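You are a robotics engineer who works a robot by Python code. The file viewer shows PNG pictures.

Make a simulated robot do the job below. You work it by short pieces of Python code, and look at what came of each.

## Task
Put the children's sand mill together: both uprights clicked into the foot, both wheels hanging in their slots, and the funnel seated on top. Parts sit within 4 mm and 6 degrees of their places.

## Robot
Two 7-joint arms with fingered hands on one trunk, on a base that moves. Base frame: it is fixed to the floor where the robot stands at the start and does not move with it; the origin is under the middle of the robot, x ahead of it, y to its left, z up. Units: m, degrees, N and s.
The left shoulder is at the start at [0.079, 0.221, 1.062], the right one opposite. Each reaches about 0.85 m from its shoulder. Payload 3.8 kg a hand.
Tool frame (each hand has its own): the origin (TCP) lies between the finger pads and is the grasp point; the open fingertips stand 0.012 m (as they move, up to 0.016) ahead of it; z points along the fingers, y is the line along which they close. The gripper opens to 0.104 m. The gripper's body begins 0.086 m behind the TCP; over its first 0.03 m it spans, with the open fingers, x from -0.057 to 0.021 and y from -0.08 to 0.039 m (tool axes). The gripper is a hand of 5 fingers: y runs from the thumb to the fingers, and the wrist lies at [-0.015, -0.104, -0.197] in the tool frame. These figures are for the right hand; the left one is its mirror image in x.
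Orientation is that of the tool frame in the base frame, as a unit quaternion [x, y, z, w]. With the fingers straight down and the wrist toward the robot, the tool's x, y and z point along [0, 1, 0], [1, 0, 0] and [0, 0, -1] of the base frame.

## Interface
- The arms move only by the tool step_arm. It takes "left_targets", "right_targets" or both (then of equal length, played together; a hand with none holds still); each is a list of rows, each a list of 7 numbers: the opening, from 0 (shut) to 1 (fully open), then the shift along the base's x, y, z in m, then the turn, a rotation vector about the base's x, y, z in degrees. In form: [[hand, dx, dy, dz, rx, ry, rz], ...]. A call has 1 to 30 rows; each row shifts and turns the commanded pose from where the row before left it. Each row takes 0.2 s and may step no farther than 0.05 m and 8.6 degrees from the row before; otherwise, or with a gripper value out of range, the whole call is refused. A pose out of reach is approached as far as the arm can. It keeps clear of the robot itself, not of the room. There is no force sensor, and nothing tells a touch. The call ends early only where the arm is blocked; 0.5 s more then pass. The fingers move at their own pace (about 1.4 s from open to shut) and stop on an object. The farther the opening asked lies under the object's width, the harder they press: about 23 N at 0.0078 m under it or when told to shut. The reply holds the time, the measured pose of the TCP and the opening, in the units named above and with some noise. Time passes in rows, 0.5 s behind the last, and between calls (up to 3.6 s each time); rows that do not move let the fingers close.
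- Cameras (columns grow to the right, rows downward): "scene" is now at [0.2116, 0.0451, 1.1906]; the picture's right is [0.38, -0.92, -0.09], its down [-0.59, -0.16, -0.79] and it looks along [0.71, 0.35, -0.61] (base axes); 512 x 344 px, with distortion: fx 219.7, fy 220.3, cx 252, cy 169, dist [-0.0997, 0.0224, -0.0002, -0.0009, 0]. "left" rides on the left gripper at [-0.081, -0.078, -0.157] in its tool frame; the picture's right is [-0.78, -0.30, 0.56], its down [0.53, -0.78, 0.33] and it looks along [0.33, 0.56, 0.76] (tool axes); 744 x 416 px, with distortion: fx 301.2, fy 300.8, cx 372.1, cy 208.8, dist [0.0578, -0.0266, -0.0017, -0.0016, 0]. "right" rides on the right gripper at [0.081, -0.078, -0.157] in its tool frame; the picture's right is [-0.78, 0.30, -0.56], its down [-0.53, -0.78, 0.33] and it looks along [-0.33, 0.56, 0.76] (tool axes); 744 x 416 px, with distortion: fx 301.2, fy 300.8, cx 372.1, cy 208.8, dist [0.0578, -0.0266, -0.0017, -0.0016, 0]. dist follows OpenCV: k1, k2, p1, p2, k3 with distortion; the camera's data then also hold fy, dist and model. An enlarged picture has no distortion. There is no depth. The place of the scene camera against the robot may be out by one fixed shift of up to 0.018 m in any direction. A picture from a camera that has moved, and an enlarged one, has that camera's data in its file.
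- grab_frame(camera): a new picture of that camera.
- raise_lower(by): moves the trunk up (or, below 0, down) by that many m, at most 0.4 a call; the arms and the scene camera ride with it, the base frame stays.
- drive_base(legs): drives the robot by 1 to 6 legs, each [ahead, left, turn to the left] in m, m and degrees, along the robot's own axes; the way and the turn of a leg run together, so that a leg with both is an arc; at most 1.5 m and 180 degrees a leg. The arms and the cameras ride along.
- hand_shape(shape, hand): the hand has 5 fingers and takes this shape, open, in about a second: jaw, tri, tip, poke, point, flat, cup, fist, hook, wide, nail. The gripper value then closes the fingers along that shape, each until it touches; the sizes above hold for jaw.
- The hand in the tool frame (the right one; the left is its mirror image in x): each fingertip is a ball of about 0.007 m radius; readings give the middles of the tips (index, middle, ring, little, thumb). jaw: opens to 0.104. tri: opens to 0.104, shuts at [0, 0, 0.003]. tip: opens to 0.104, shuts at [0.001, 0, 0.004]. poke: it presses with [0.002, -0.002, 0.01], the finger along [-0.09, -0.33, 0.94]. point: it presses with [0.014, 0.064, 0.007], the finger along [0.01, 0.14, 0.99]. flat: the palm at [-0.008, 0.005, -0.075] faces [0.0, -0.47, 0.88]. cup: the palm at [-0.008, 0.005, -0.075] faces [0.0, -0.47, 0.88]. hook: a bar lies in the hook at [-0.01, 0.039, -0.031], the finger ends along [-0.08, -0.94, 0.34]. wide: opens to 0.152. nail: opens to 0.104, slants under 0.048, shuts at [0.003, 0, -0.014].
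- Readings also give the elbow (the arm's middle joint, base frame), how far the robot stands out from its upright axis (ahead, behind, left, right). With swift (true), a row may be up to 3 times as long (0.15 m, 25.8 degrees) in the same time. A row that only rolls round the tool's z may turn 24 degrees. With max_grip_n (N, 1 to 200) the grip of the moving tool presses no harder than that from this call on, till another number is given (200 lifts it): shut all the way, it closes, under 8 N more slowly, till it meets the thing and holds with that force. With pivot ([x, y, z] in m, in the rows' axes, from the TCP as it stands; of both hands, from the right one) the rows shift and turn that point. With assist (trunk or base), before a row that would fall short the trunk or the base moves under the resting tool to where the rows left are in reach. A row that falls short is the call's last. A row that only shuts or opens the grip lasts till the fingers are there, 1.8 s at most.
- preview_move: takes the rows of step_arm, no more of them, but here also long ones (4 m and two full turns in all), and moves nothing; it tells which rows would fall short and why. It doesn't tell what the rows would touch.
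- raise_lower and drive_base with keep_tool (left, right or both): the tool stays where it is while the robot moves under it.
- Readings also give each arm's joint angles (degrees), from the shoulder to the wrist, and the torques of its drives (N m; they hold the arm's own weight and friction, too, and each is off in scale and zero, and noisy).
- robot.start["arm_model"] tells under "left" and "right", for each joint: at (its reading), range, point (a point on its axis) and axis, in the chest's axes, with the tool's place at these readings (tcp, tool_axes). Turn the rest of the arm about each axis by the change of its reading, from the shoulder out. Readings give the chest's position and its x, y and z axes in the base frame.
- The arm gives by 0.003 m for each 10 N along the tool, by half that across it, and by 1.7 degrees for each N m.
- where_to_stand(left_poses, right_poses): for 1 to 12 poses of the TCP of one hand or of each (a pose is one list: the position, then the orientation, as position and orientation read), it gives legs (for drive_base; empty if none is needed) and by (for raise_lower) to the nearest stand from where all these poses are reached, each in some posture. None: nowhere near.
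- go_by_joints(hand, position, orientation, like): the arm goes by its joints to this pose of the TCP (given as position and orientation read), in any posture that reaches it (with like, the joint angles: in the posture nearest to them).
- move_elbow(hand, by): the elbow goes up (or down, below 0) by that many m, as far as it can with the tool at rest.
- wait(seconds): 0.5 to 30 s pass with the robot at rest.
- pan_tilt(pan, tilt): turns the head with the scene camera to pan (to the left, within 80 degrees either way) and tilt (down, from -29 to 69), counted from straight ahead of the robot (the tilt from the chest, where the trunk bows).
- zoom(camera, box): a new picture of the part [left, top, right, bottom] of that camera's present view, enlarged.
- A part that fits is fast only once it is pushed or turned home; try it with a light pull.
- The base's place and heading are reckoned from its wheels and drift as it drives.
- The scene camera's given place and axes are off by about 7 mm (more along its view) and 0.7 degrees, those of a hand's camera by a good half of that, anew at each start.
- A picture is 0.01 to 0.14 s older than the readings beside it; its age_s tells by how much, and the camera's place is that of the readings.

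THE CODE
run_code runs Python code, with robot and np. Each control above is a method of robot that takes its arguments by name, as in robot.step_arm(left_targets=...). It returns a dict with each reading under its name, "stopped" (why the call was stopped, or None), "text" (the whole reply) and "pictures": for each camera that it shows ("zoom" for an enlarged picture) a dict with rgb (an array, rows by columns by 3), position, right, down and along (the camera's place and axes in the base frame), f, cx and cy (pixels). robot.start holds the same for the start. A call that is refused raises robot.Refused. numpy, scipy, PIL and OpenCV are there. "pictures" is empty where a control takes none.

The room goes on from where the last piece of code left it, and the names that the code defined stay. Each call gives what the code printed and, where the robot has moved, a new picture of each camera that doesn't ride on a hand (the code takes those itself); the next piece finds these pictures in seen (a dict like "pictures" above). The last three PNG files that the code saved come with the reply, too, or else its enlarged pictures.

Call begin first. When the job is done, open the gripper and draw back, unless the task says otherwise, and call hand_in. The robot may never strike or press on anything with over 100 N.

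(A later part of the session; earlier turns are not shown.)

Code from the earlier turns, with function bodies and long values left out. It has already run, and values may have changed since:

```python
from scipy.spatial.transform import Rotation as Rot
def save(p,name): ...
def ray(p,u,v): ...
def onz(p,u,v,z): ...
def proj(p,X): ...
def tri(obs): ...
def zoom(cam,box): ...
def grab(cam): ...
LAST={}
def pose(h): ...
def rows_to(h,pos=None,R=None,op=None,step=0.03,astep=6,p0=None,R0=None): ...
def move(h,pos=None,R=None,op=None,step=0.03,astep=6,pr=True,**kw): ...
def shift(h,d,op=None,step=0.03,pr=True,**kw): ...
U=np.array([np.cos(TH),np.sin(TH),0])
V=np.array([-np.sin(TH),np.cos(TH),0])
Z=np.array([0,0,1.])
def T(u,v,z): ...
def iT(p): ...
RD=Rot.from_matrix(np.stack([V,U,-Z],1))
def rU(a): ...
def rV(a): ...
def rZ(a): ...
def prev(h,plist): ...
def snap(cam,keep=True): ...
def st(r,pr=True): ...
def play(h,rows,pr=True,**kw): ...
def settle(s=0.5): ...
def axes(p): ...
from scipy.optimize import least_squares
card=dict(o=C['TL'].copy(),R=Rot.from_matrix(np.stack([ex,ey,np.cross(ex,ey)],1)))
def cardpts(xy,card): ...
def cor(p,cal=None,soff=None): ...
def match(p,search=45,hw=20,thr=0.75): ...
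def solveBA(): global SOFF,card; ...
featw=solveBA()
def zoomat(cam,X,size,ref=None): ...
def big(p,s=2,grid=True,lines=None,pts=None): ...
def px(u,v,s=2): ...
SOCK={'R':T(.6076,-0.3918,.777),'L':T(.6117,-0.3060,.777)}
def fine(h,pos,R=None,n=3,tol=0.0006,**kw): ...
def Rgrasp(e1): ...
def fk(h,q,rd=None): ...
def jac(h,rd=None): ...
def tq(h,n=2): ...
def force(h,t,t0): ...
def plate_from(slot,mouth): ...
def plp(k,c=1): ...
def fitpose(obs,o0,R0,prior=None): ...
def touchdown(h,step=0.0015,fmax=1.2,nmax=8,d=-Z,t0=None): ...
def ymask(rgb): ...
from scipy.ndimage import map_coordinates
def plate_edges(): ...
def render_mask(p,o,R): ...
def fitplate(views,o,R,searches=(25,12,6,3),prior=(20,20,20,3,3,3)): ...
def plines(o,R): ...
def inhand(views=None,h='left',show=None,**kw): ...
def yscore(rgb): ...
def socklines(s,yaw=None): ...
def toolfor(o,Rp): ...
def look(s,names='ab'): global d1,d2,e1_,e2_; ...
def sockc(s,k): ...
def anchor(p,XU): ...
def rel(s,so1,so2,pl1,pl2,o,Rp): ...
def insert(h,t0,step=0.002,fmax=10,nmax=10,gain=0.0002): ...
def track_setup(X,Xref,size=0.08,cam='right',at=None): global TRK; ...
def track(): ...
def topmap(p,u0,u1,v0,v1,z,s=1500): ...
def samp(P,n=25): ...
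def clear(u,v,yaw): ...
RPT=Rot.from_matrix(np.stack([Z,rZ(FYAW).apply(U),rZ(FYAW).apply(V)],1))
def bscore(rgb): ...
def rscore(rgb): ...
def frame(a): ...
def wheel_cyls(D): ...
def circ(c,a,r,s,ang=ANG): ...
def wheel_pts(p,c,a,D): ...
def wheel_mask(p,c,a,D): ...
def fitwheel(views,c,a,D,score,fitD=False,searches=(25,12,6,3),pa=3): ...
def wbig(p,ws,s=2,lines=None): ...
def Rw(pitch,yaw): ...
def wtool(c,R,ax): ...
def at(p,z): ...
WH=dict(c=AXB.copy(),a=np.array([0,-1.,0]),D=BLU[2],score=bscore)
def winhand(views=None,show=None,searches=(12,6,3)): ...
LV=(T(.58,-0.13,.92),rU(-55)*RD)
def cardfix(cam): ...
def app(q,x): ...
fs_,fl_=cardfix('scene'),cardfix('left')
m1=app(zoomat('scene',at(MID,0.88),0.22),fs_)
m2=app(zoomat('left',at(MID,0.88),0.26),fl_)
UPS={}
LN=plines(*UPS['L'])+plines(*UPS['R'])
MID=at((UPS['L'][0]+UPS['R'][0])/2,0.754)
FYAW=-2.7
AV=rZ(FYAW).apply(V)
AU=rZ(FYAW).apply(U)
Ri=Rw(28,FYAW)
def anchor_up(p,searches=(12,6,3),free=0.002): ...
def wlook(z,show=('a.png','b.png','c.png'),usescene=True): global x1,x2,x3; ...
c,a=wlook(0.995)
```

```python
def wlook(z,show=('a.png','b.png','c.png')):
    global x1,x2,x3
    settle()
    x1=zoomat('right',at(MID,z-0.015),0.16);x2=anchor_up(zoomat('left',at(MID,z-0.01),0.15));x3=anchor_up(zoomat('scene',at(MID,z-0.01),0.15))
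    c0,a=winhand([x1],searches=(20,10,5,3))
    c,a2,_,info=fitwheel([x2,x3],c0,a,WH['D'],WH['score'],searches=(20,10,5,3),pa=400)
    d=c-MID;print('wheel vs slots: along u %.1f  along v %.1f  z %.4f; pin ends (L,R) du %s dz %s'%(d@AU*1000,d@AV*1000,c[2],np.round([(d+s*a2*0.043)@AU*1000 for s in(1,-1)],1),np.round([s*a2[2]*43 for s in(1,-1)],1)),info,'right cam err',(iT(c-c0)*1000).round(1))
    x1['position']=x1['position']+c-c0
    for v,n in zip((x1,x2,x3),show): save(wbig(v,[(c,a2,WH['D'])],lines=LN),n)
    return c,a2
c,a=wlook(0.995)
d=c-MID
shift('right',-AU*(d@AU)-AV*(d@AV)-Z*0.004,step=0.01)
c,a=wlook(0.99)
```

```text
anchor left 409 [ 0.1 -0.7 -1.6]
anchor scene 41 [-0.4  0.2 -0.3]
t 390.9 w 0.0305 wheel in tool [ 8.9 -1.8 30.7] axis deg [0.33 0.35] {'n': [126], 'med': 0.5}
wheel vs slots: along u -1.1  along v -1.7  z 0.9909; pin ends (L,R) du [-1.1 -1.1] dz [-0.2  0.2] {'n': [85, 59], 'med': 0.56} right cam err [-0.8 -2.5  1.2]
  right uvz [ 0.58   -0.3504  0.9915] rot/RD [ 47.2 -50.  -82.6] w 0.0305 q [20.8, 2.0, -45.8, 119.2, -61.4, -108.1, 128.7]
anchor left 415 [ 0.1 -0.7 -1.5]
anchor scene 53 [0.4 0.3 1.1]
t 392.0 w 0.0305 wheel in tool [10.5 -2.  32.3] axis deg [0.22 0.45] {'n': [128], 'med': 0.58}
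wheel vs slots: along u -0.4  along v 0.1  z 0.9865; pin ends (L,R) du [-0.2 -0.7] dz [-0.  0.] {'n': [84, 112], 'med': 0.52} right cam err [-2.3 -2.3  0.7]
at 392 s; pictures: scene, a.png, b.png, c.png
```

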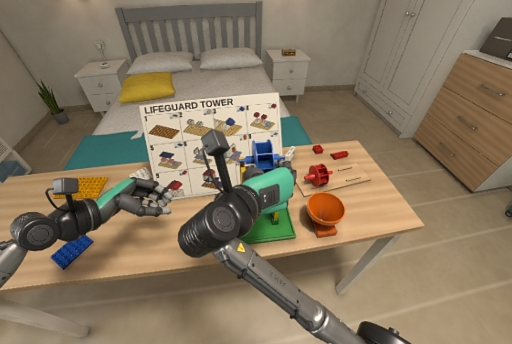

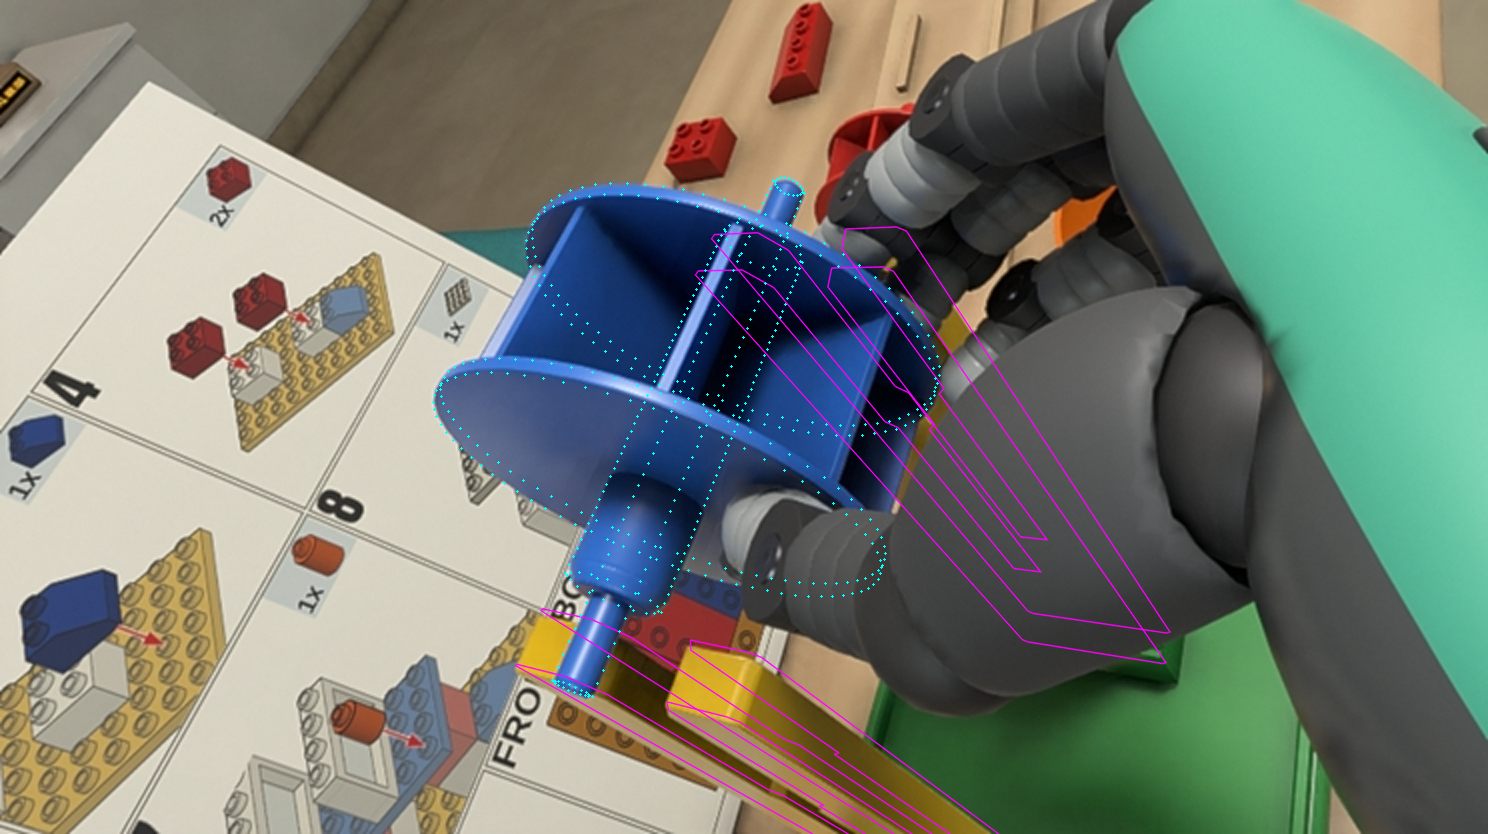

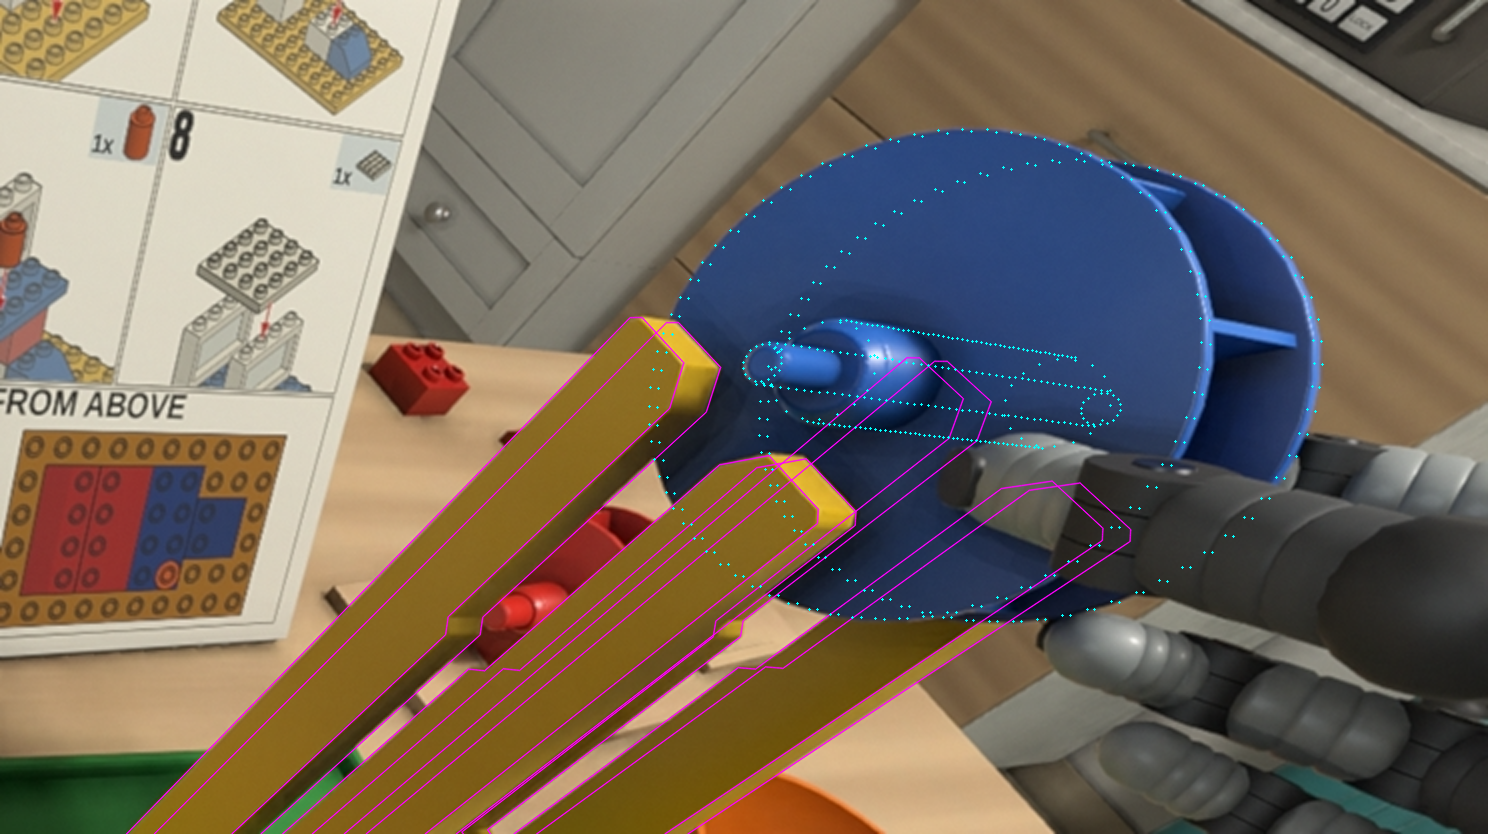

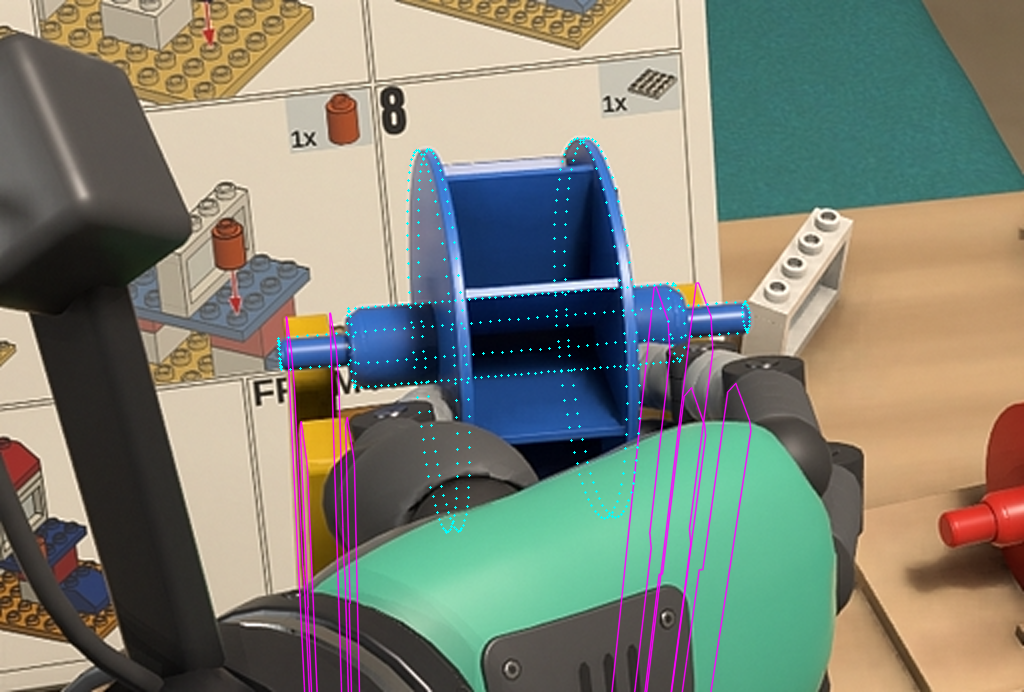

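```python
def lower(h,dist,step,jump=1.5,d=-Z):
    tp=tq(h,2);t00=tp.copy();n=int(np.ceil(dist/step-1e-6))
    for i in range(n):
        shift(h,d*dist/n,pr=False);t=np.array(LAST[h+'_joint torques']);t=(t+tq(h,1))/2
        dF=force(h,t,tp);print('   ',iT(pose(h)[0]),'dF',dF.round(1),'F',force(h,t,t00).round(1));tp=t
        if np.linalg.norm(dF)>jump: print('   force jump');return False
    return True
ok=lower('right',0.018,0.0036)
if ok: ok=lower('right',0.046,0.008)
c,a=wlook(0.925)
```

```text
[ 0.5805 -0.3496  0.9873] dF [ 0.6 -0.1 -0.2] F [ 0.6 -0.1 -0.2]
    [ 0.5807 -0.3515  0.9865] dF [-0.1  0.2  0.2] F [0.4 0.  0. ]
    [ 0.5803 -0.3507  0.9817] dF [-0.1  0.1 -0.3] F [ 0.3  0.2 -0.3]
    [ 0.5801 -0.3514  0.9786] dF [ 0.6 -0.1  0.1] F [ 0.9  0.1 -0.2]
    [ 0.5813 -0.3515  0.9746] dF [ 0.  -0.1 -0.2] F [ 0.9  0.  -0.4]
    [ 0.5793 -0.3519  0.967 ] dF [0.3 0.5 0. ] F [0.3 0.5 0. ]
    [ 0.5808 -0.3501  0.9579] dF [-0.  -0.1 -0.3] F [ 0.2  0.4 -0.3]
    [ 0.5811 -0.3509  0.9506] dF [ 0.  -0.   0.3] F [0.2 0.4 0. ]
    [ 0.5812 -0.3488  0.945 ] dF [ 1.7 -0.9 -0.8] F [ 1.9 -0.5 -0.8]
   force jump
anchor left 442 [ 0.2 -0.6 -1.7]
anchor scene 172 [-0.7  0.3  2. ]
t 404.0 w 0.0309 wheel in tool [ 8.5 -0.5 30.5] axis deg [0.86 0.78] {'n': [84], 'med': 0.5}
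wheel vs slots: along u -0.1  along v 0.7  z 0.9384; pin ends (L,R) du [ 0.6 -0.7] dz [-0.  0.] {'n': [65, 90], 'med': 0.59} right cam err [-0.5 -2.2  0.1]
at 404 s; pictures: scene, a.png, b.png, c.png
```

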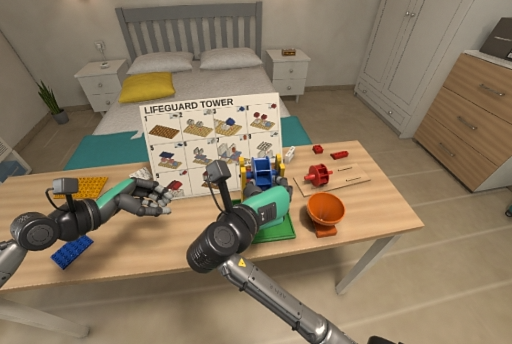

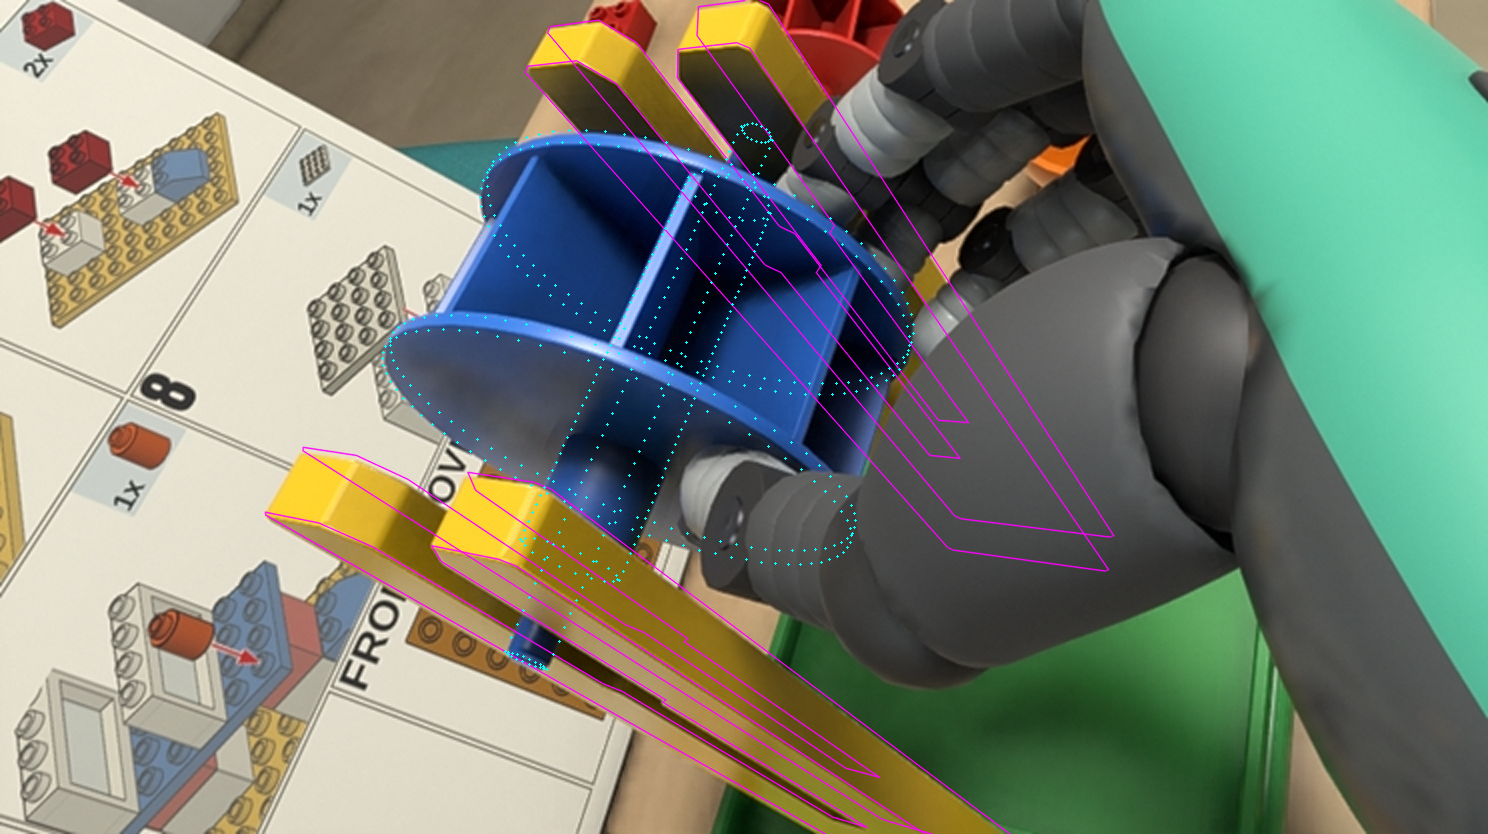

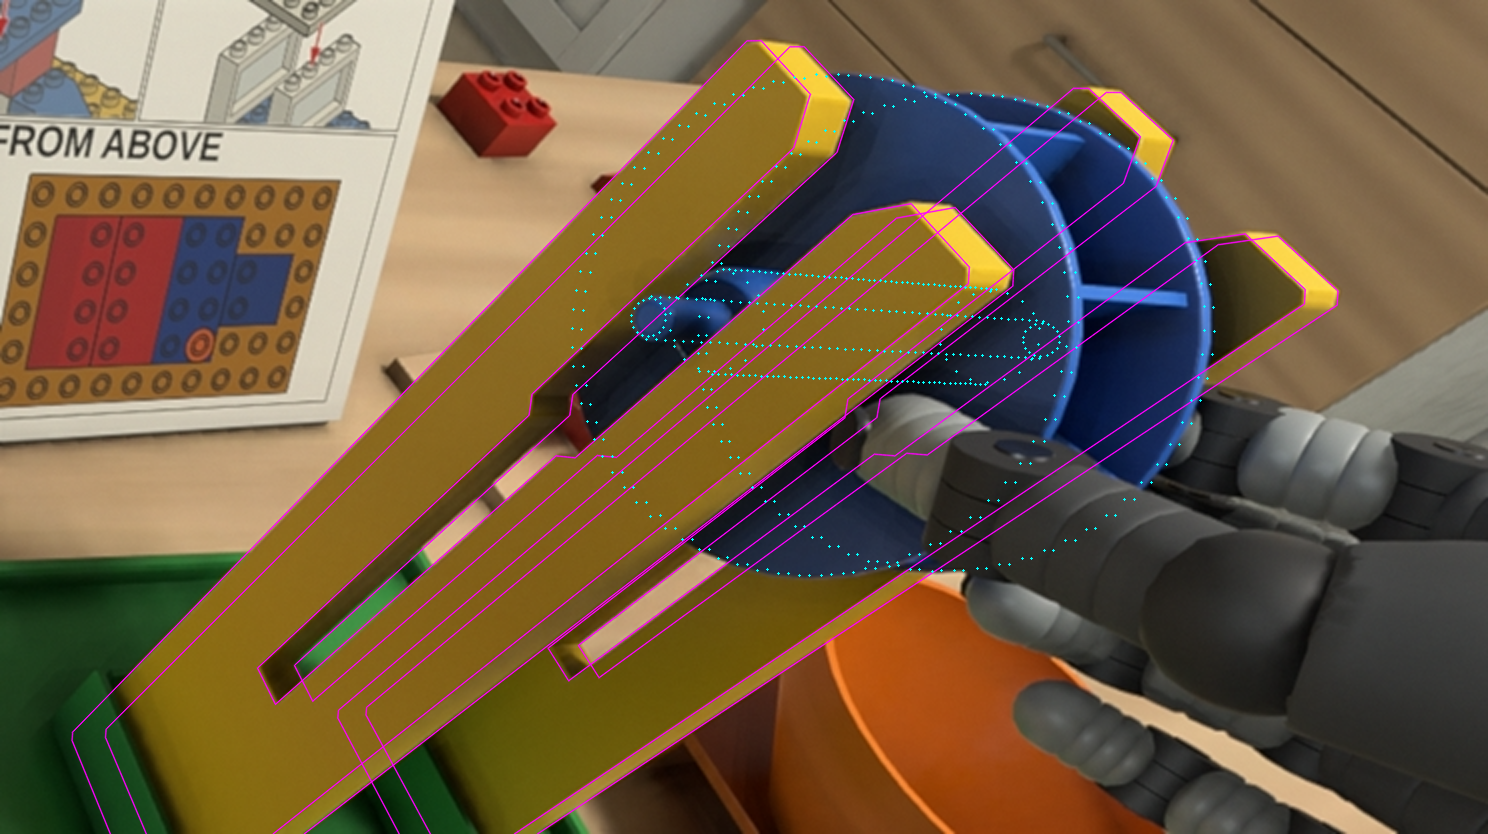

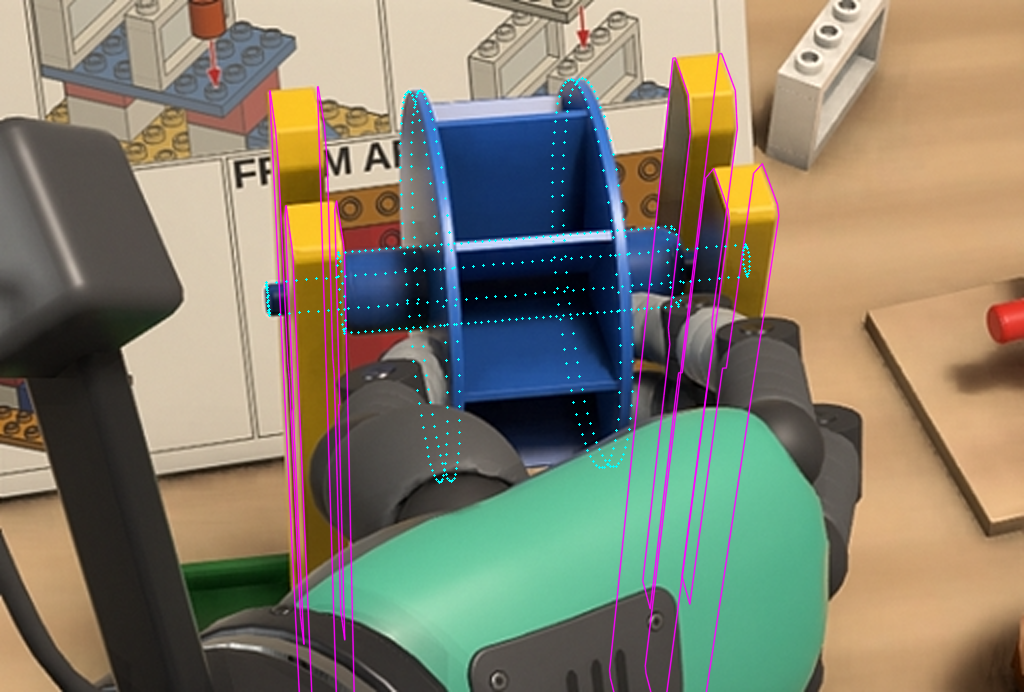

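```python
shift('right',-Z*0.021-AV*0.0005,step=0.005,pr=False)
c,a=wlook(0.917,show=())
d=c-MID
shift('right',-AU*(d@AU)-AV*(d@AV)*0.7-Z*0.002,pr=False)
ok=lower('right',0.016,0.0032,jump=2.5)
c,a=wlook(0.90)
```

```text
anchor left 453 [ 0.1 -0.4 -1.7]
anchor scene 239 [-0.8  0.4  2. ]
t 406.0 w 0.0308 wheel in tool [ 8.1 -3.4 32.8] axis deg [ 0.39 -0.65] {'n': [69], 'med': 0.42}
wheel vs slots: along u -1.2  along v 0.7  z 0.9154; pin ends (L,R) du [-1.1 -1.2] dz [-0.2  0.2] {'n': [45, 79], 'med': 0.72} right cam err [-3.2 -3.5  1.7]
    [ 0.5814 -0.3502  0.9174] dF [0.5 0.3 0.1] F [0.5 0.3 0.1]
    [ 0.5821 -0.3502  0.914 ] dF [-0.6 -0.3  0.2] F [-0.1  0.1  0.3]
    [ 0.5836 -0.3507  0.9104] dF [ 0.7 -0.3 -0.3] F [ 0.6 -0.2 -0. ]
    [ 0.5835 -0.3505  0.9068] dF [-0.6  0.2  0.1] F [0.  0.  0.1]
    [ 0.5849 -0.3501  0.9055] dF [ 0.4 -0.1 -0. ] F [ 0.5 -0.1  0. ]
anchor left 405 [-1.7  0.3 -1.7]
anchor scene 82 [-0.2  0.2 -0. ]
t 413.5 w 0.0296 wheel in tool [ 7.3 -1.1 30.6] axis deg [0.43 0.08] {'n': [75], 'med': 0.39}
wheel vs slots: along u 0.2  along v -0.6  z 0.8979; pin ends (L,R) du [ 0.9 -0.6] dz [-0.2  0.2] {'n': [40, 89], 'med': 0.67} right cam err [-3.6 -2.8  0.2]
at 414 s; pictures: scene, a.png, b.png, c.png
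```

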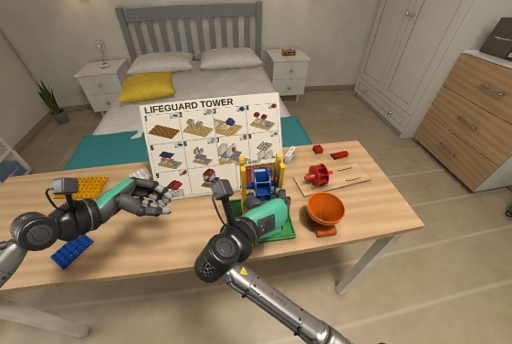

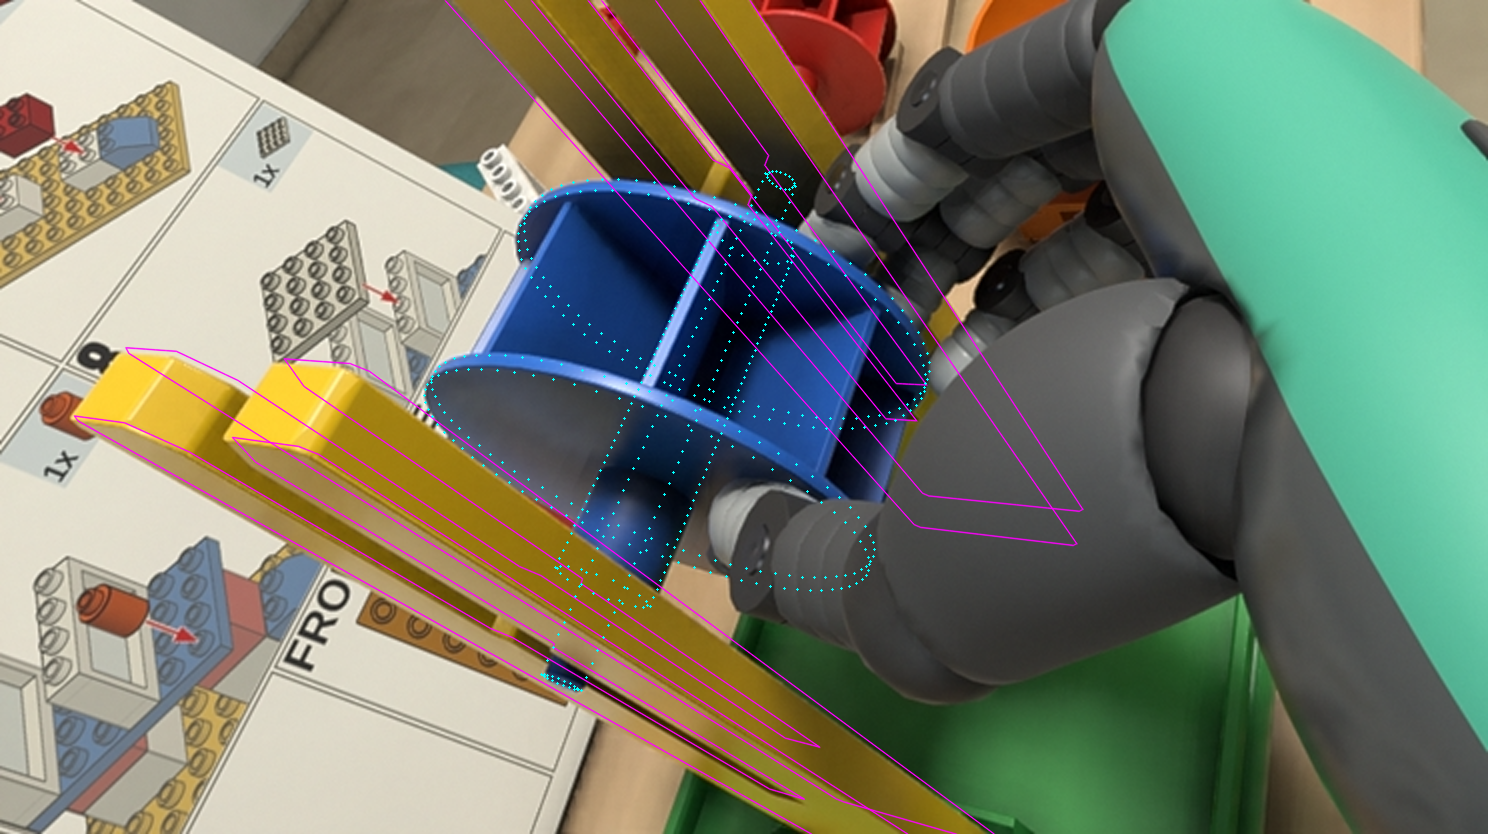

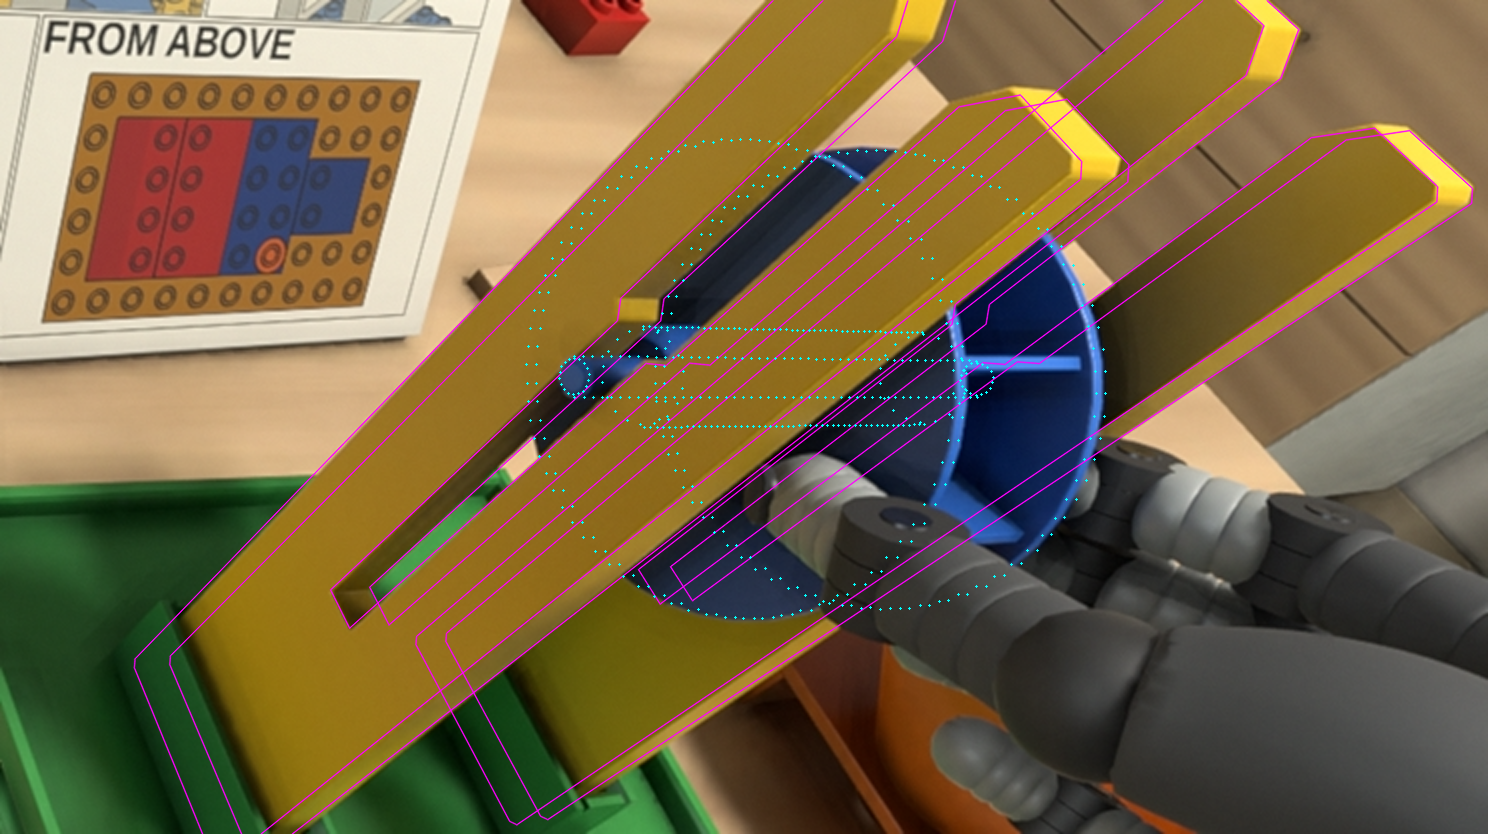

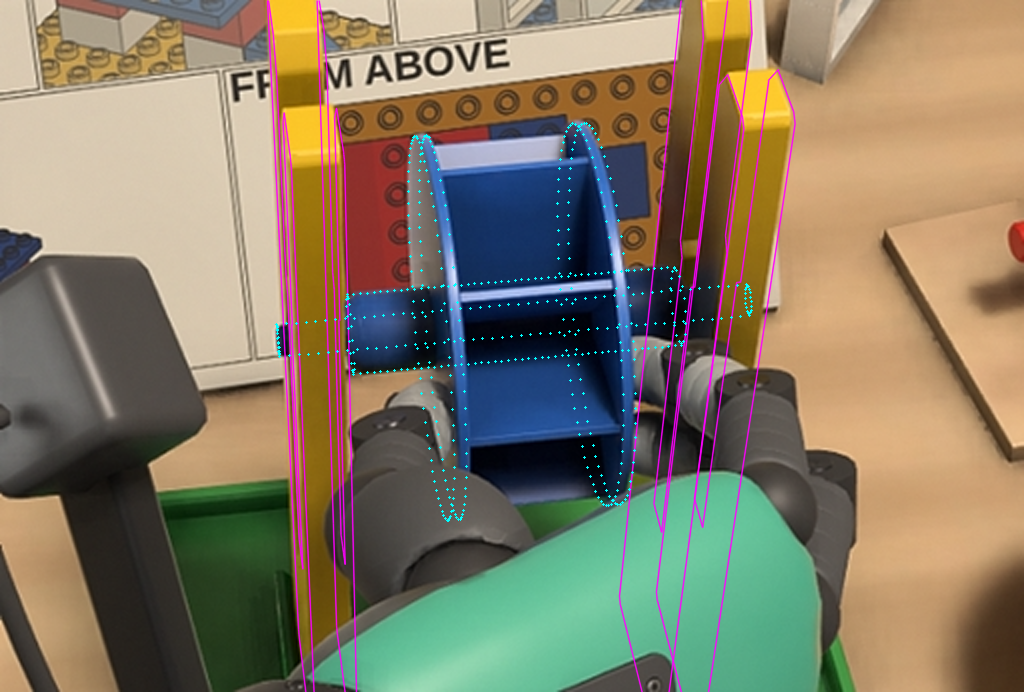

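```python
def lower_abs(h,u,v,z1,step,jump=2.5):
    tp=tq(h,2);t00=tp.copy();z0=pose(h)[0][2];n=int(np.ceil((z0-z1)/step-1e-6))
    for i in range(n):
        p=pose(h)[0];e=T(u,v,z0+(z1-z0)*(i+1)/n)-p;e[:2]*=0.6
        shift(h,e,pr=False,step=0.005);t=np.array(LAST[h+'_joint torques']);t=(t+tq(h,1))/2
        dF=force(h,t,tp);print('   ',iT(pose(h)[0]),'dF',dF.round(1),'F',force(h,t,t00).round(1));tp=t
        if np.linalg.norm(dF)>jump: print('   force jump');return False
    return True
shift('right',-AU*0.002+AV*0.0003,pr=False)
ok=lower_abs('right',0.5826,-0.3503,0.872,0.008)
c,a=wlook(0.87,show=('a.png','b.png'))
```

```text
[ 0.5818 -0.3498  0.898 ] dF [ 0.6  0.  -0.1] F [ 0.6  0.  -0.1]
    [ 0.5834 -0.3502  0.8913] dF [ 0.2  0.1 -0.4] F [ 0.8  0.2 -0.5]
    [ 0.5828 -0.3497  0.8845] dF [-0.9  0.1  0.8] F [-0.1  0.3  0.2]
    [ 0.5819 -0.3509  0.8793] dF [ 0.7 -0.2 -0.6] F [ 0.7  0.1 -0.3]
    [ 0.582  -0.3502  0.8717] dF [-0.1 -0.1 -0.3] F [ 0.6 -0.  -0.7]
anchor left 411 [-0.7  0.6 -1.2]
anchor scene 64 [-0.2  0.3  0. ]
t 422.3 w 0.0312 wheel in tool [ 9.4 -1.5 31.2] axis deg [ 1.47 -1.1 ] {'n': [66], 'med': 0.49}
wheel vs slots: along u -0.1  along v -0.6  z 0.8664; pin ends (L,R) du [-0.  -0.2] dz [-0.3  0.3] {'n': [44, 94], 'med': 0.66} right cam err [-2.5 -3.   1. ]
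at 422 s; pictures: scene, a.png, b.png
```

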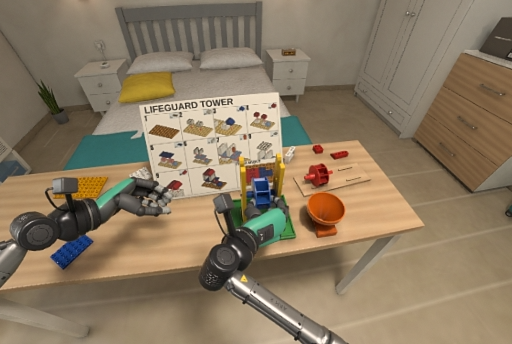

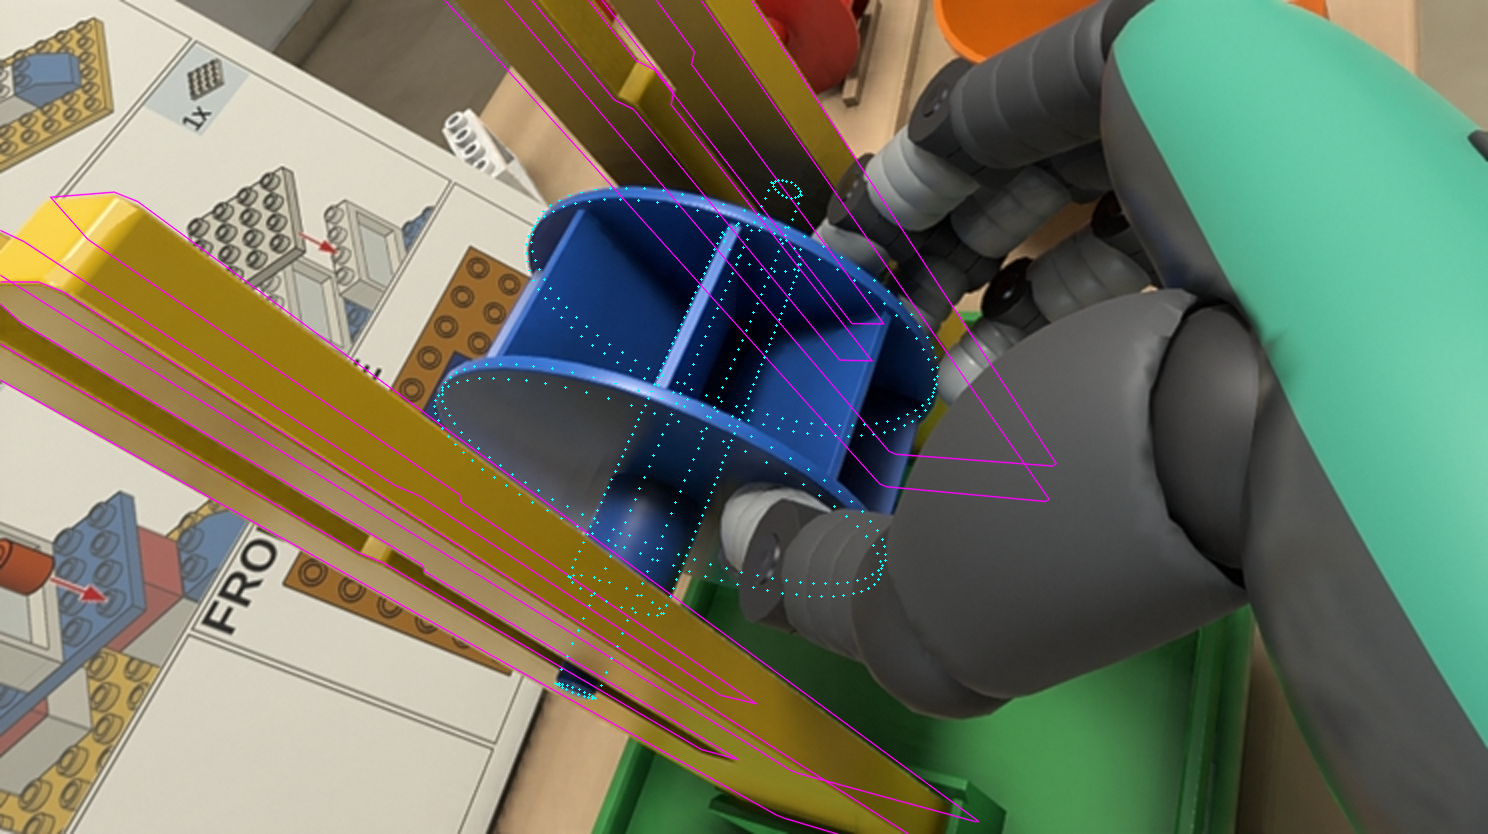

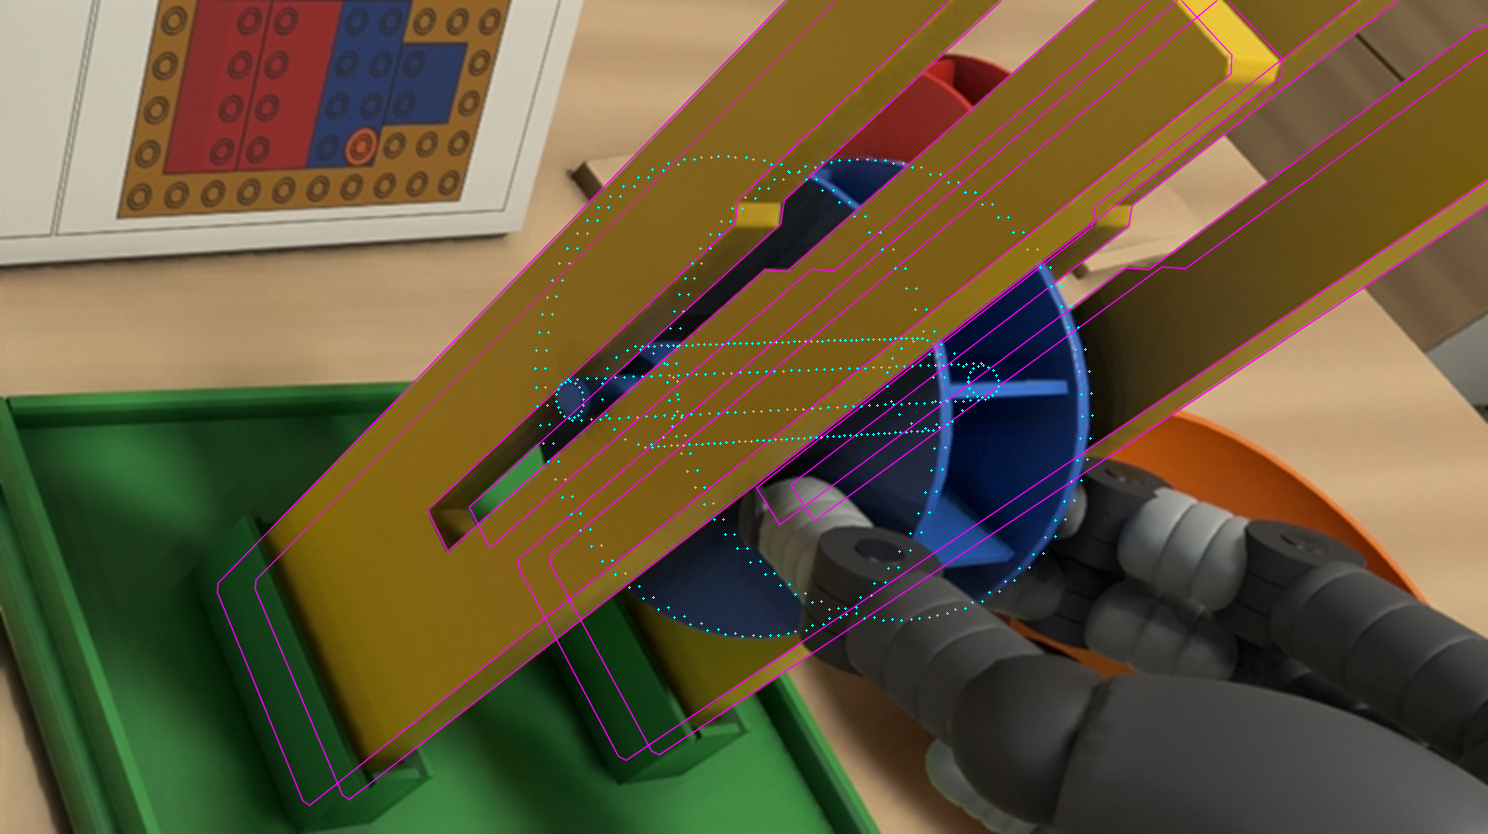

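```python
ok=lower_abs('right',0.5826,-0.3503,0.836,0.009)
if ok: ok=lower_abs('right',0.5826,-0.3503,0.8305,0.0028,jump=1.5)
c,a=wlook(0.83,show=('a.png','b.png','c.png'))
```

```text
[ 0.582  -0.3501  0.8639] dF [-0.4  0.   0.2] F [-0.4  0.   0.2]
    [ 0.5826 -0.3507  0.8524] dF [ 0.4 -0.1 -0.1] F [-0.  -0.1  0.1]
    [ 0.5813 -0.3503  0.8447] dF [ 0.8 -0.  -0.1] F [ 0.7 -0.1  0. ]
    [ 0.5824 -0.3502  0.8369] dF [-1.  -0.   0.1] F [-0.2 -0.2  0.1]
    [ 0.582  -0.3502  0.8342] dF [ 0.7 -0.3 -0.2] F [ 0.7 -0.3 -0.2]
    [ 0.5837 -0.3492  0.8326] dF [-1.2  0.7  0.5] F [-0.5  0.3  0.3]
    [ 0.5821 -0.3514  0.8288] dF [ 1.3 -0.7  1.3] F [ 0.8 -0.4  1.6]
   force jump
anchor left 332 [ 0.7 -1.9 -3.6]
anchor scene 108 [1.7 0.6 0. ]
t 433.8 w 0.0312 wheel in tool [12.6 -1.9 29.1] axis deg [ 0.29 -1.02] {'n': [60], 'med': 0.34}
wheel vs slots: along u 0.6  along v -0.5  z 0.8267; pin ends (L,R) du [ 1.7 -0.5] dz [-0.5  0.5] {'n': [40, 95], 'med': 0.86} right cam err [-1.4 -2.   0.4]
at 434 s; pictures: scene, a.png, b.png, c.png
```

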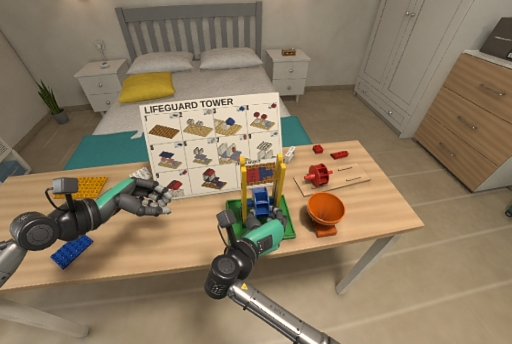

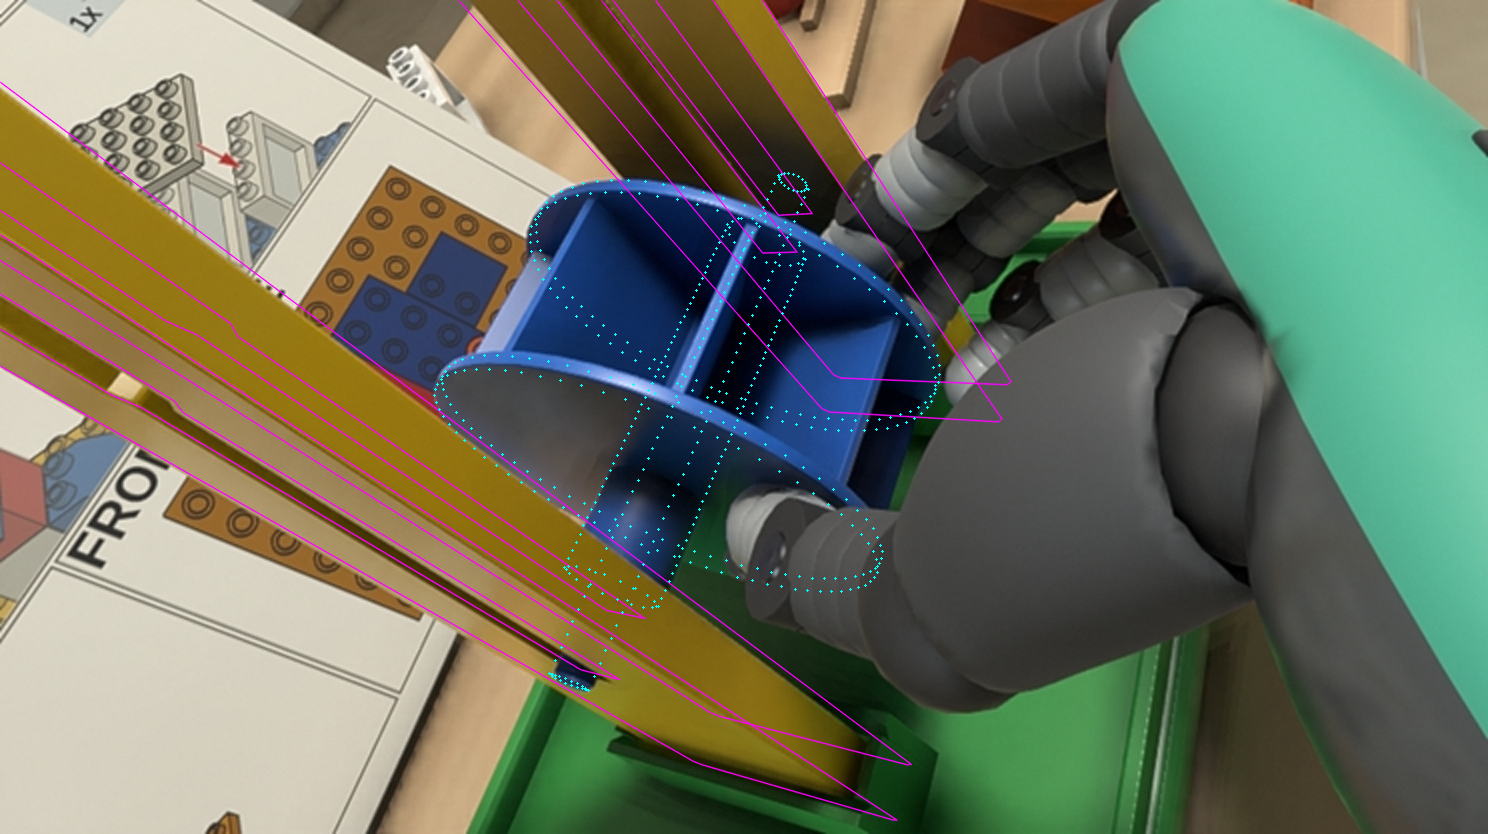

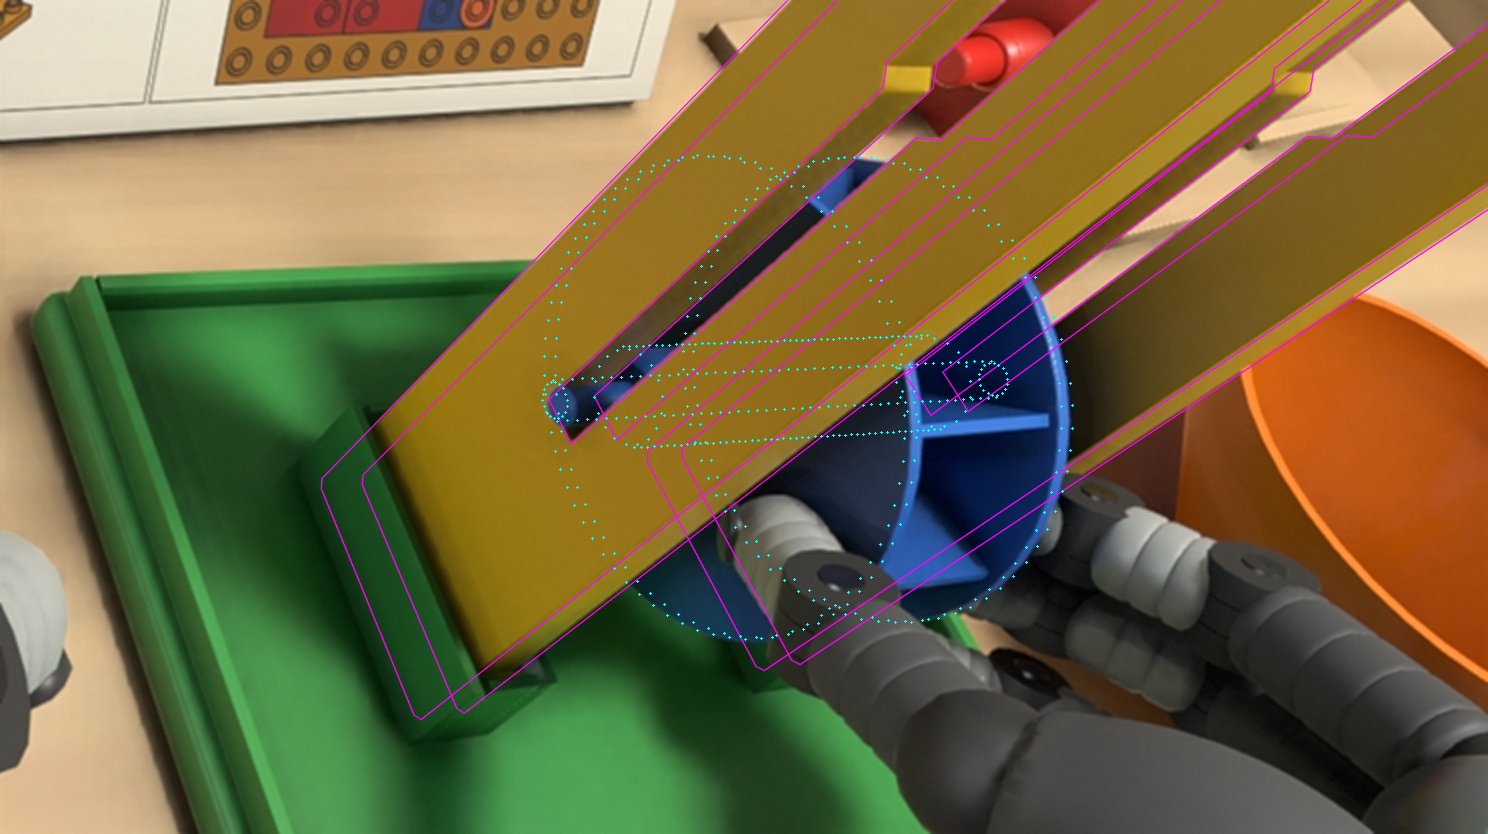

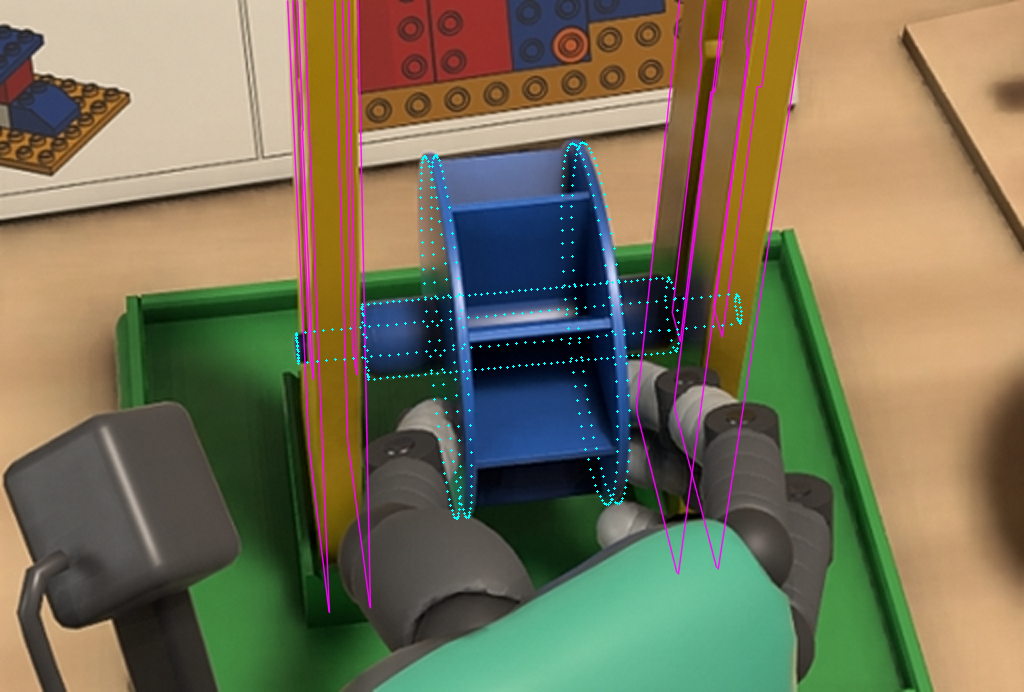

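```python
shift('right',Z*0.001,op=0.40,pr=False);settle();print(LAST['right_gripper_width'],np.round(np.array(LAST['right_fingertips'])*1000,1).tolist())
shift('right',-AU*0.024,step=0.006)
shift('right',-AU*0.03+Z*0.02,step=0.015)
settle()
x2=zoomat('left',at(MID,0.84),0.17);x3=zoomat('scene',at(MID,0.85),0.17)
save(big(x2),'a.png');save(big(x3),'b.png')
```

```text
0.0402 [[6.0, 26.9, 3.9], [-10.5, 28.5, 4.1], [-28.1, 27.7, -0.3], [-41.7, 29.9, -11.9], [0.2, -28.8, 3.0]]
  right uvz [ 0.5589 -0.3501  0.8313] rot/RD [ 47.2 -50.  -82.6] w 0.0408 q [8.8, 8.4, -49.1, 104.9, -61.7, -97.0, 154.2]
  right uvz [ 0.5291 -0.3474  0.8512] rot/RD [ 47.3 -50.  -82.6] w 0.0408 q [5.4, 9.4, -51.2, 111.7, -64.7, -100.5, 151.6]
at 438 s; pictures: scene, a.png, b.png
```

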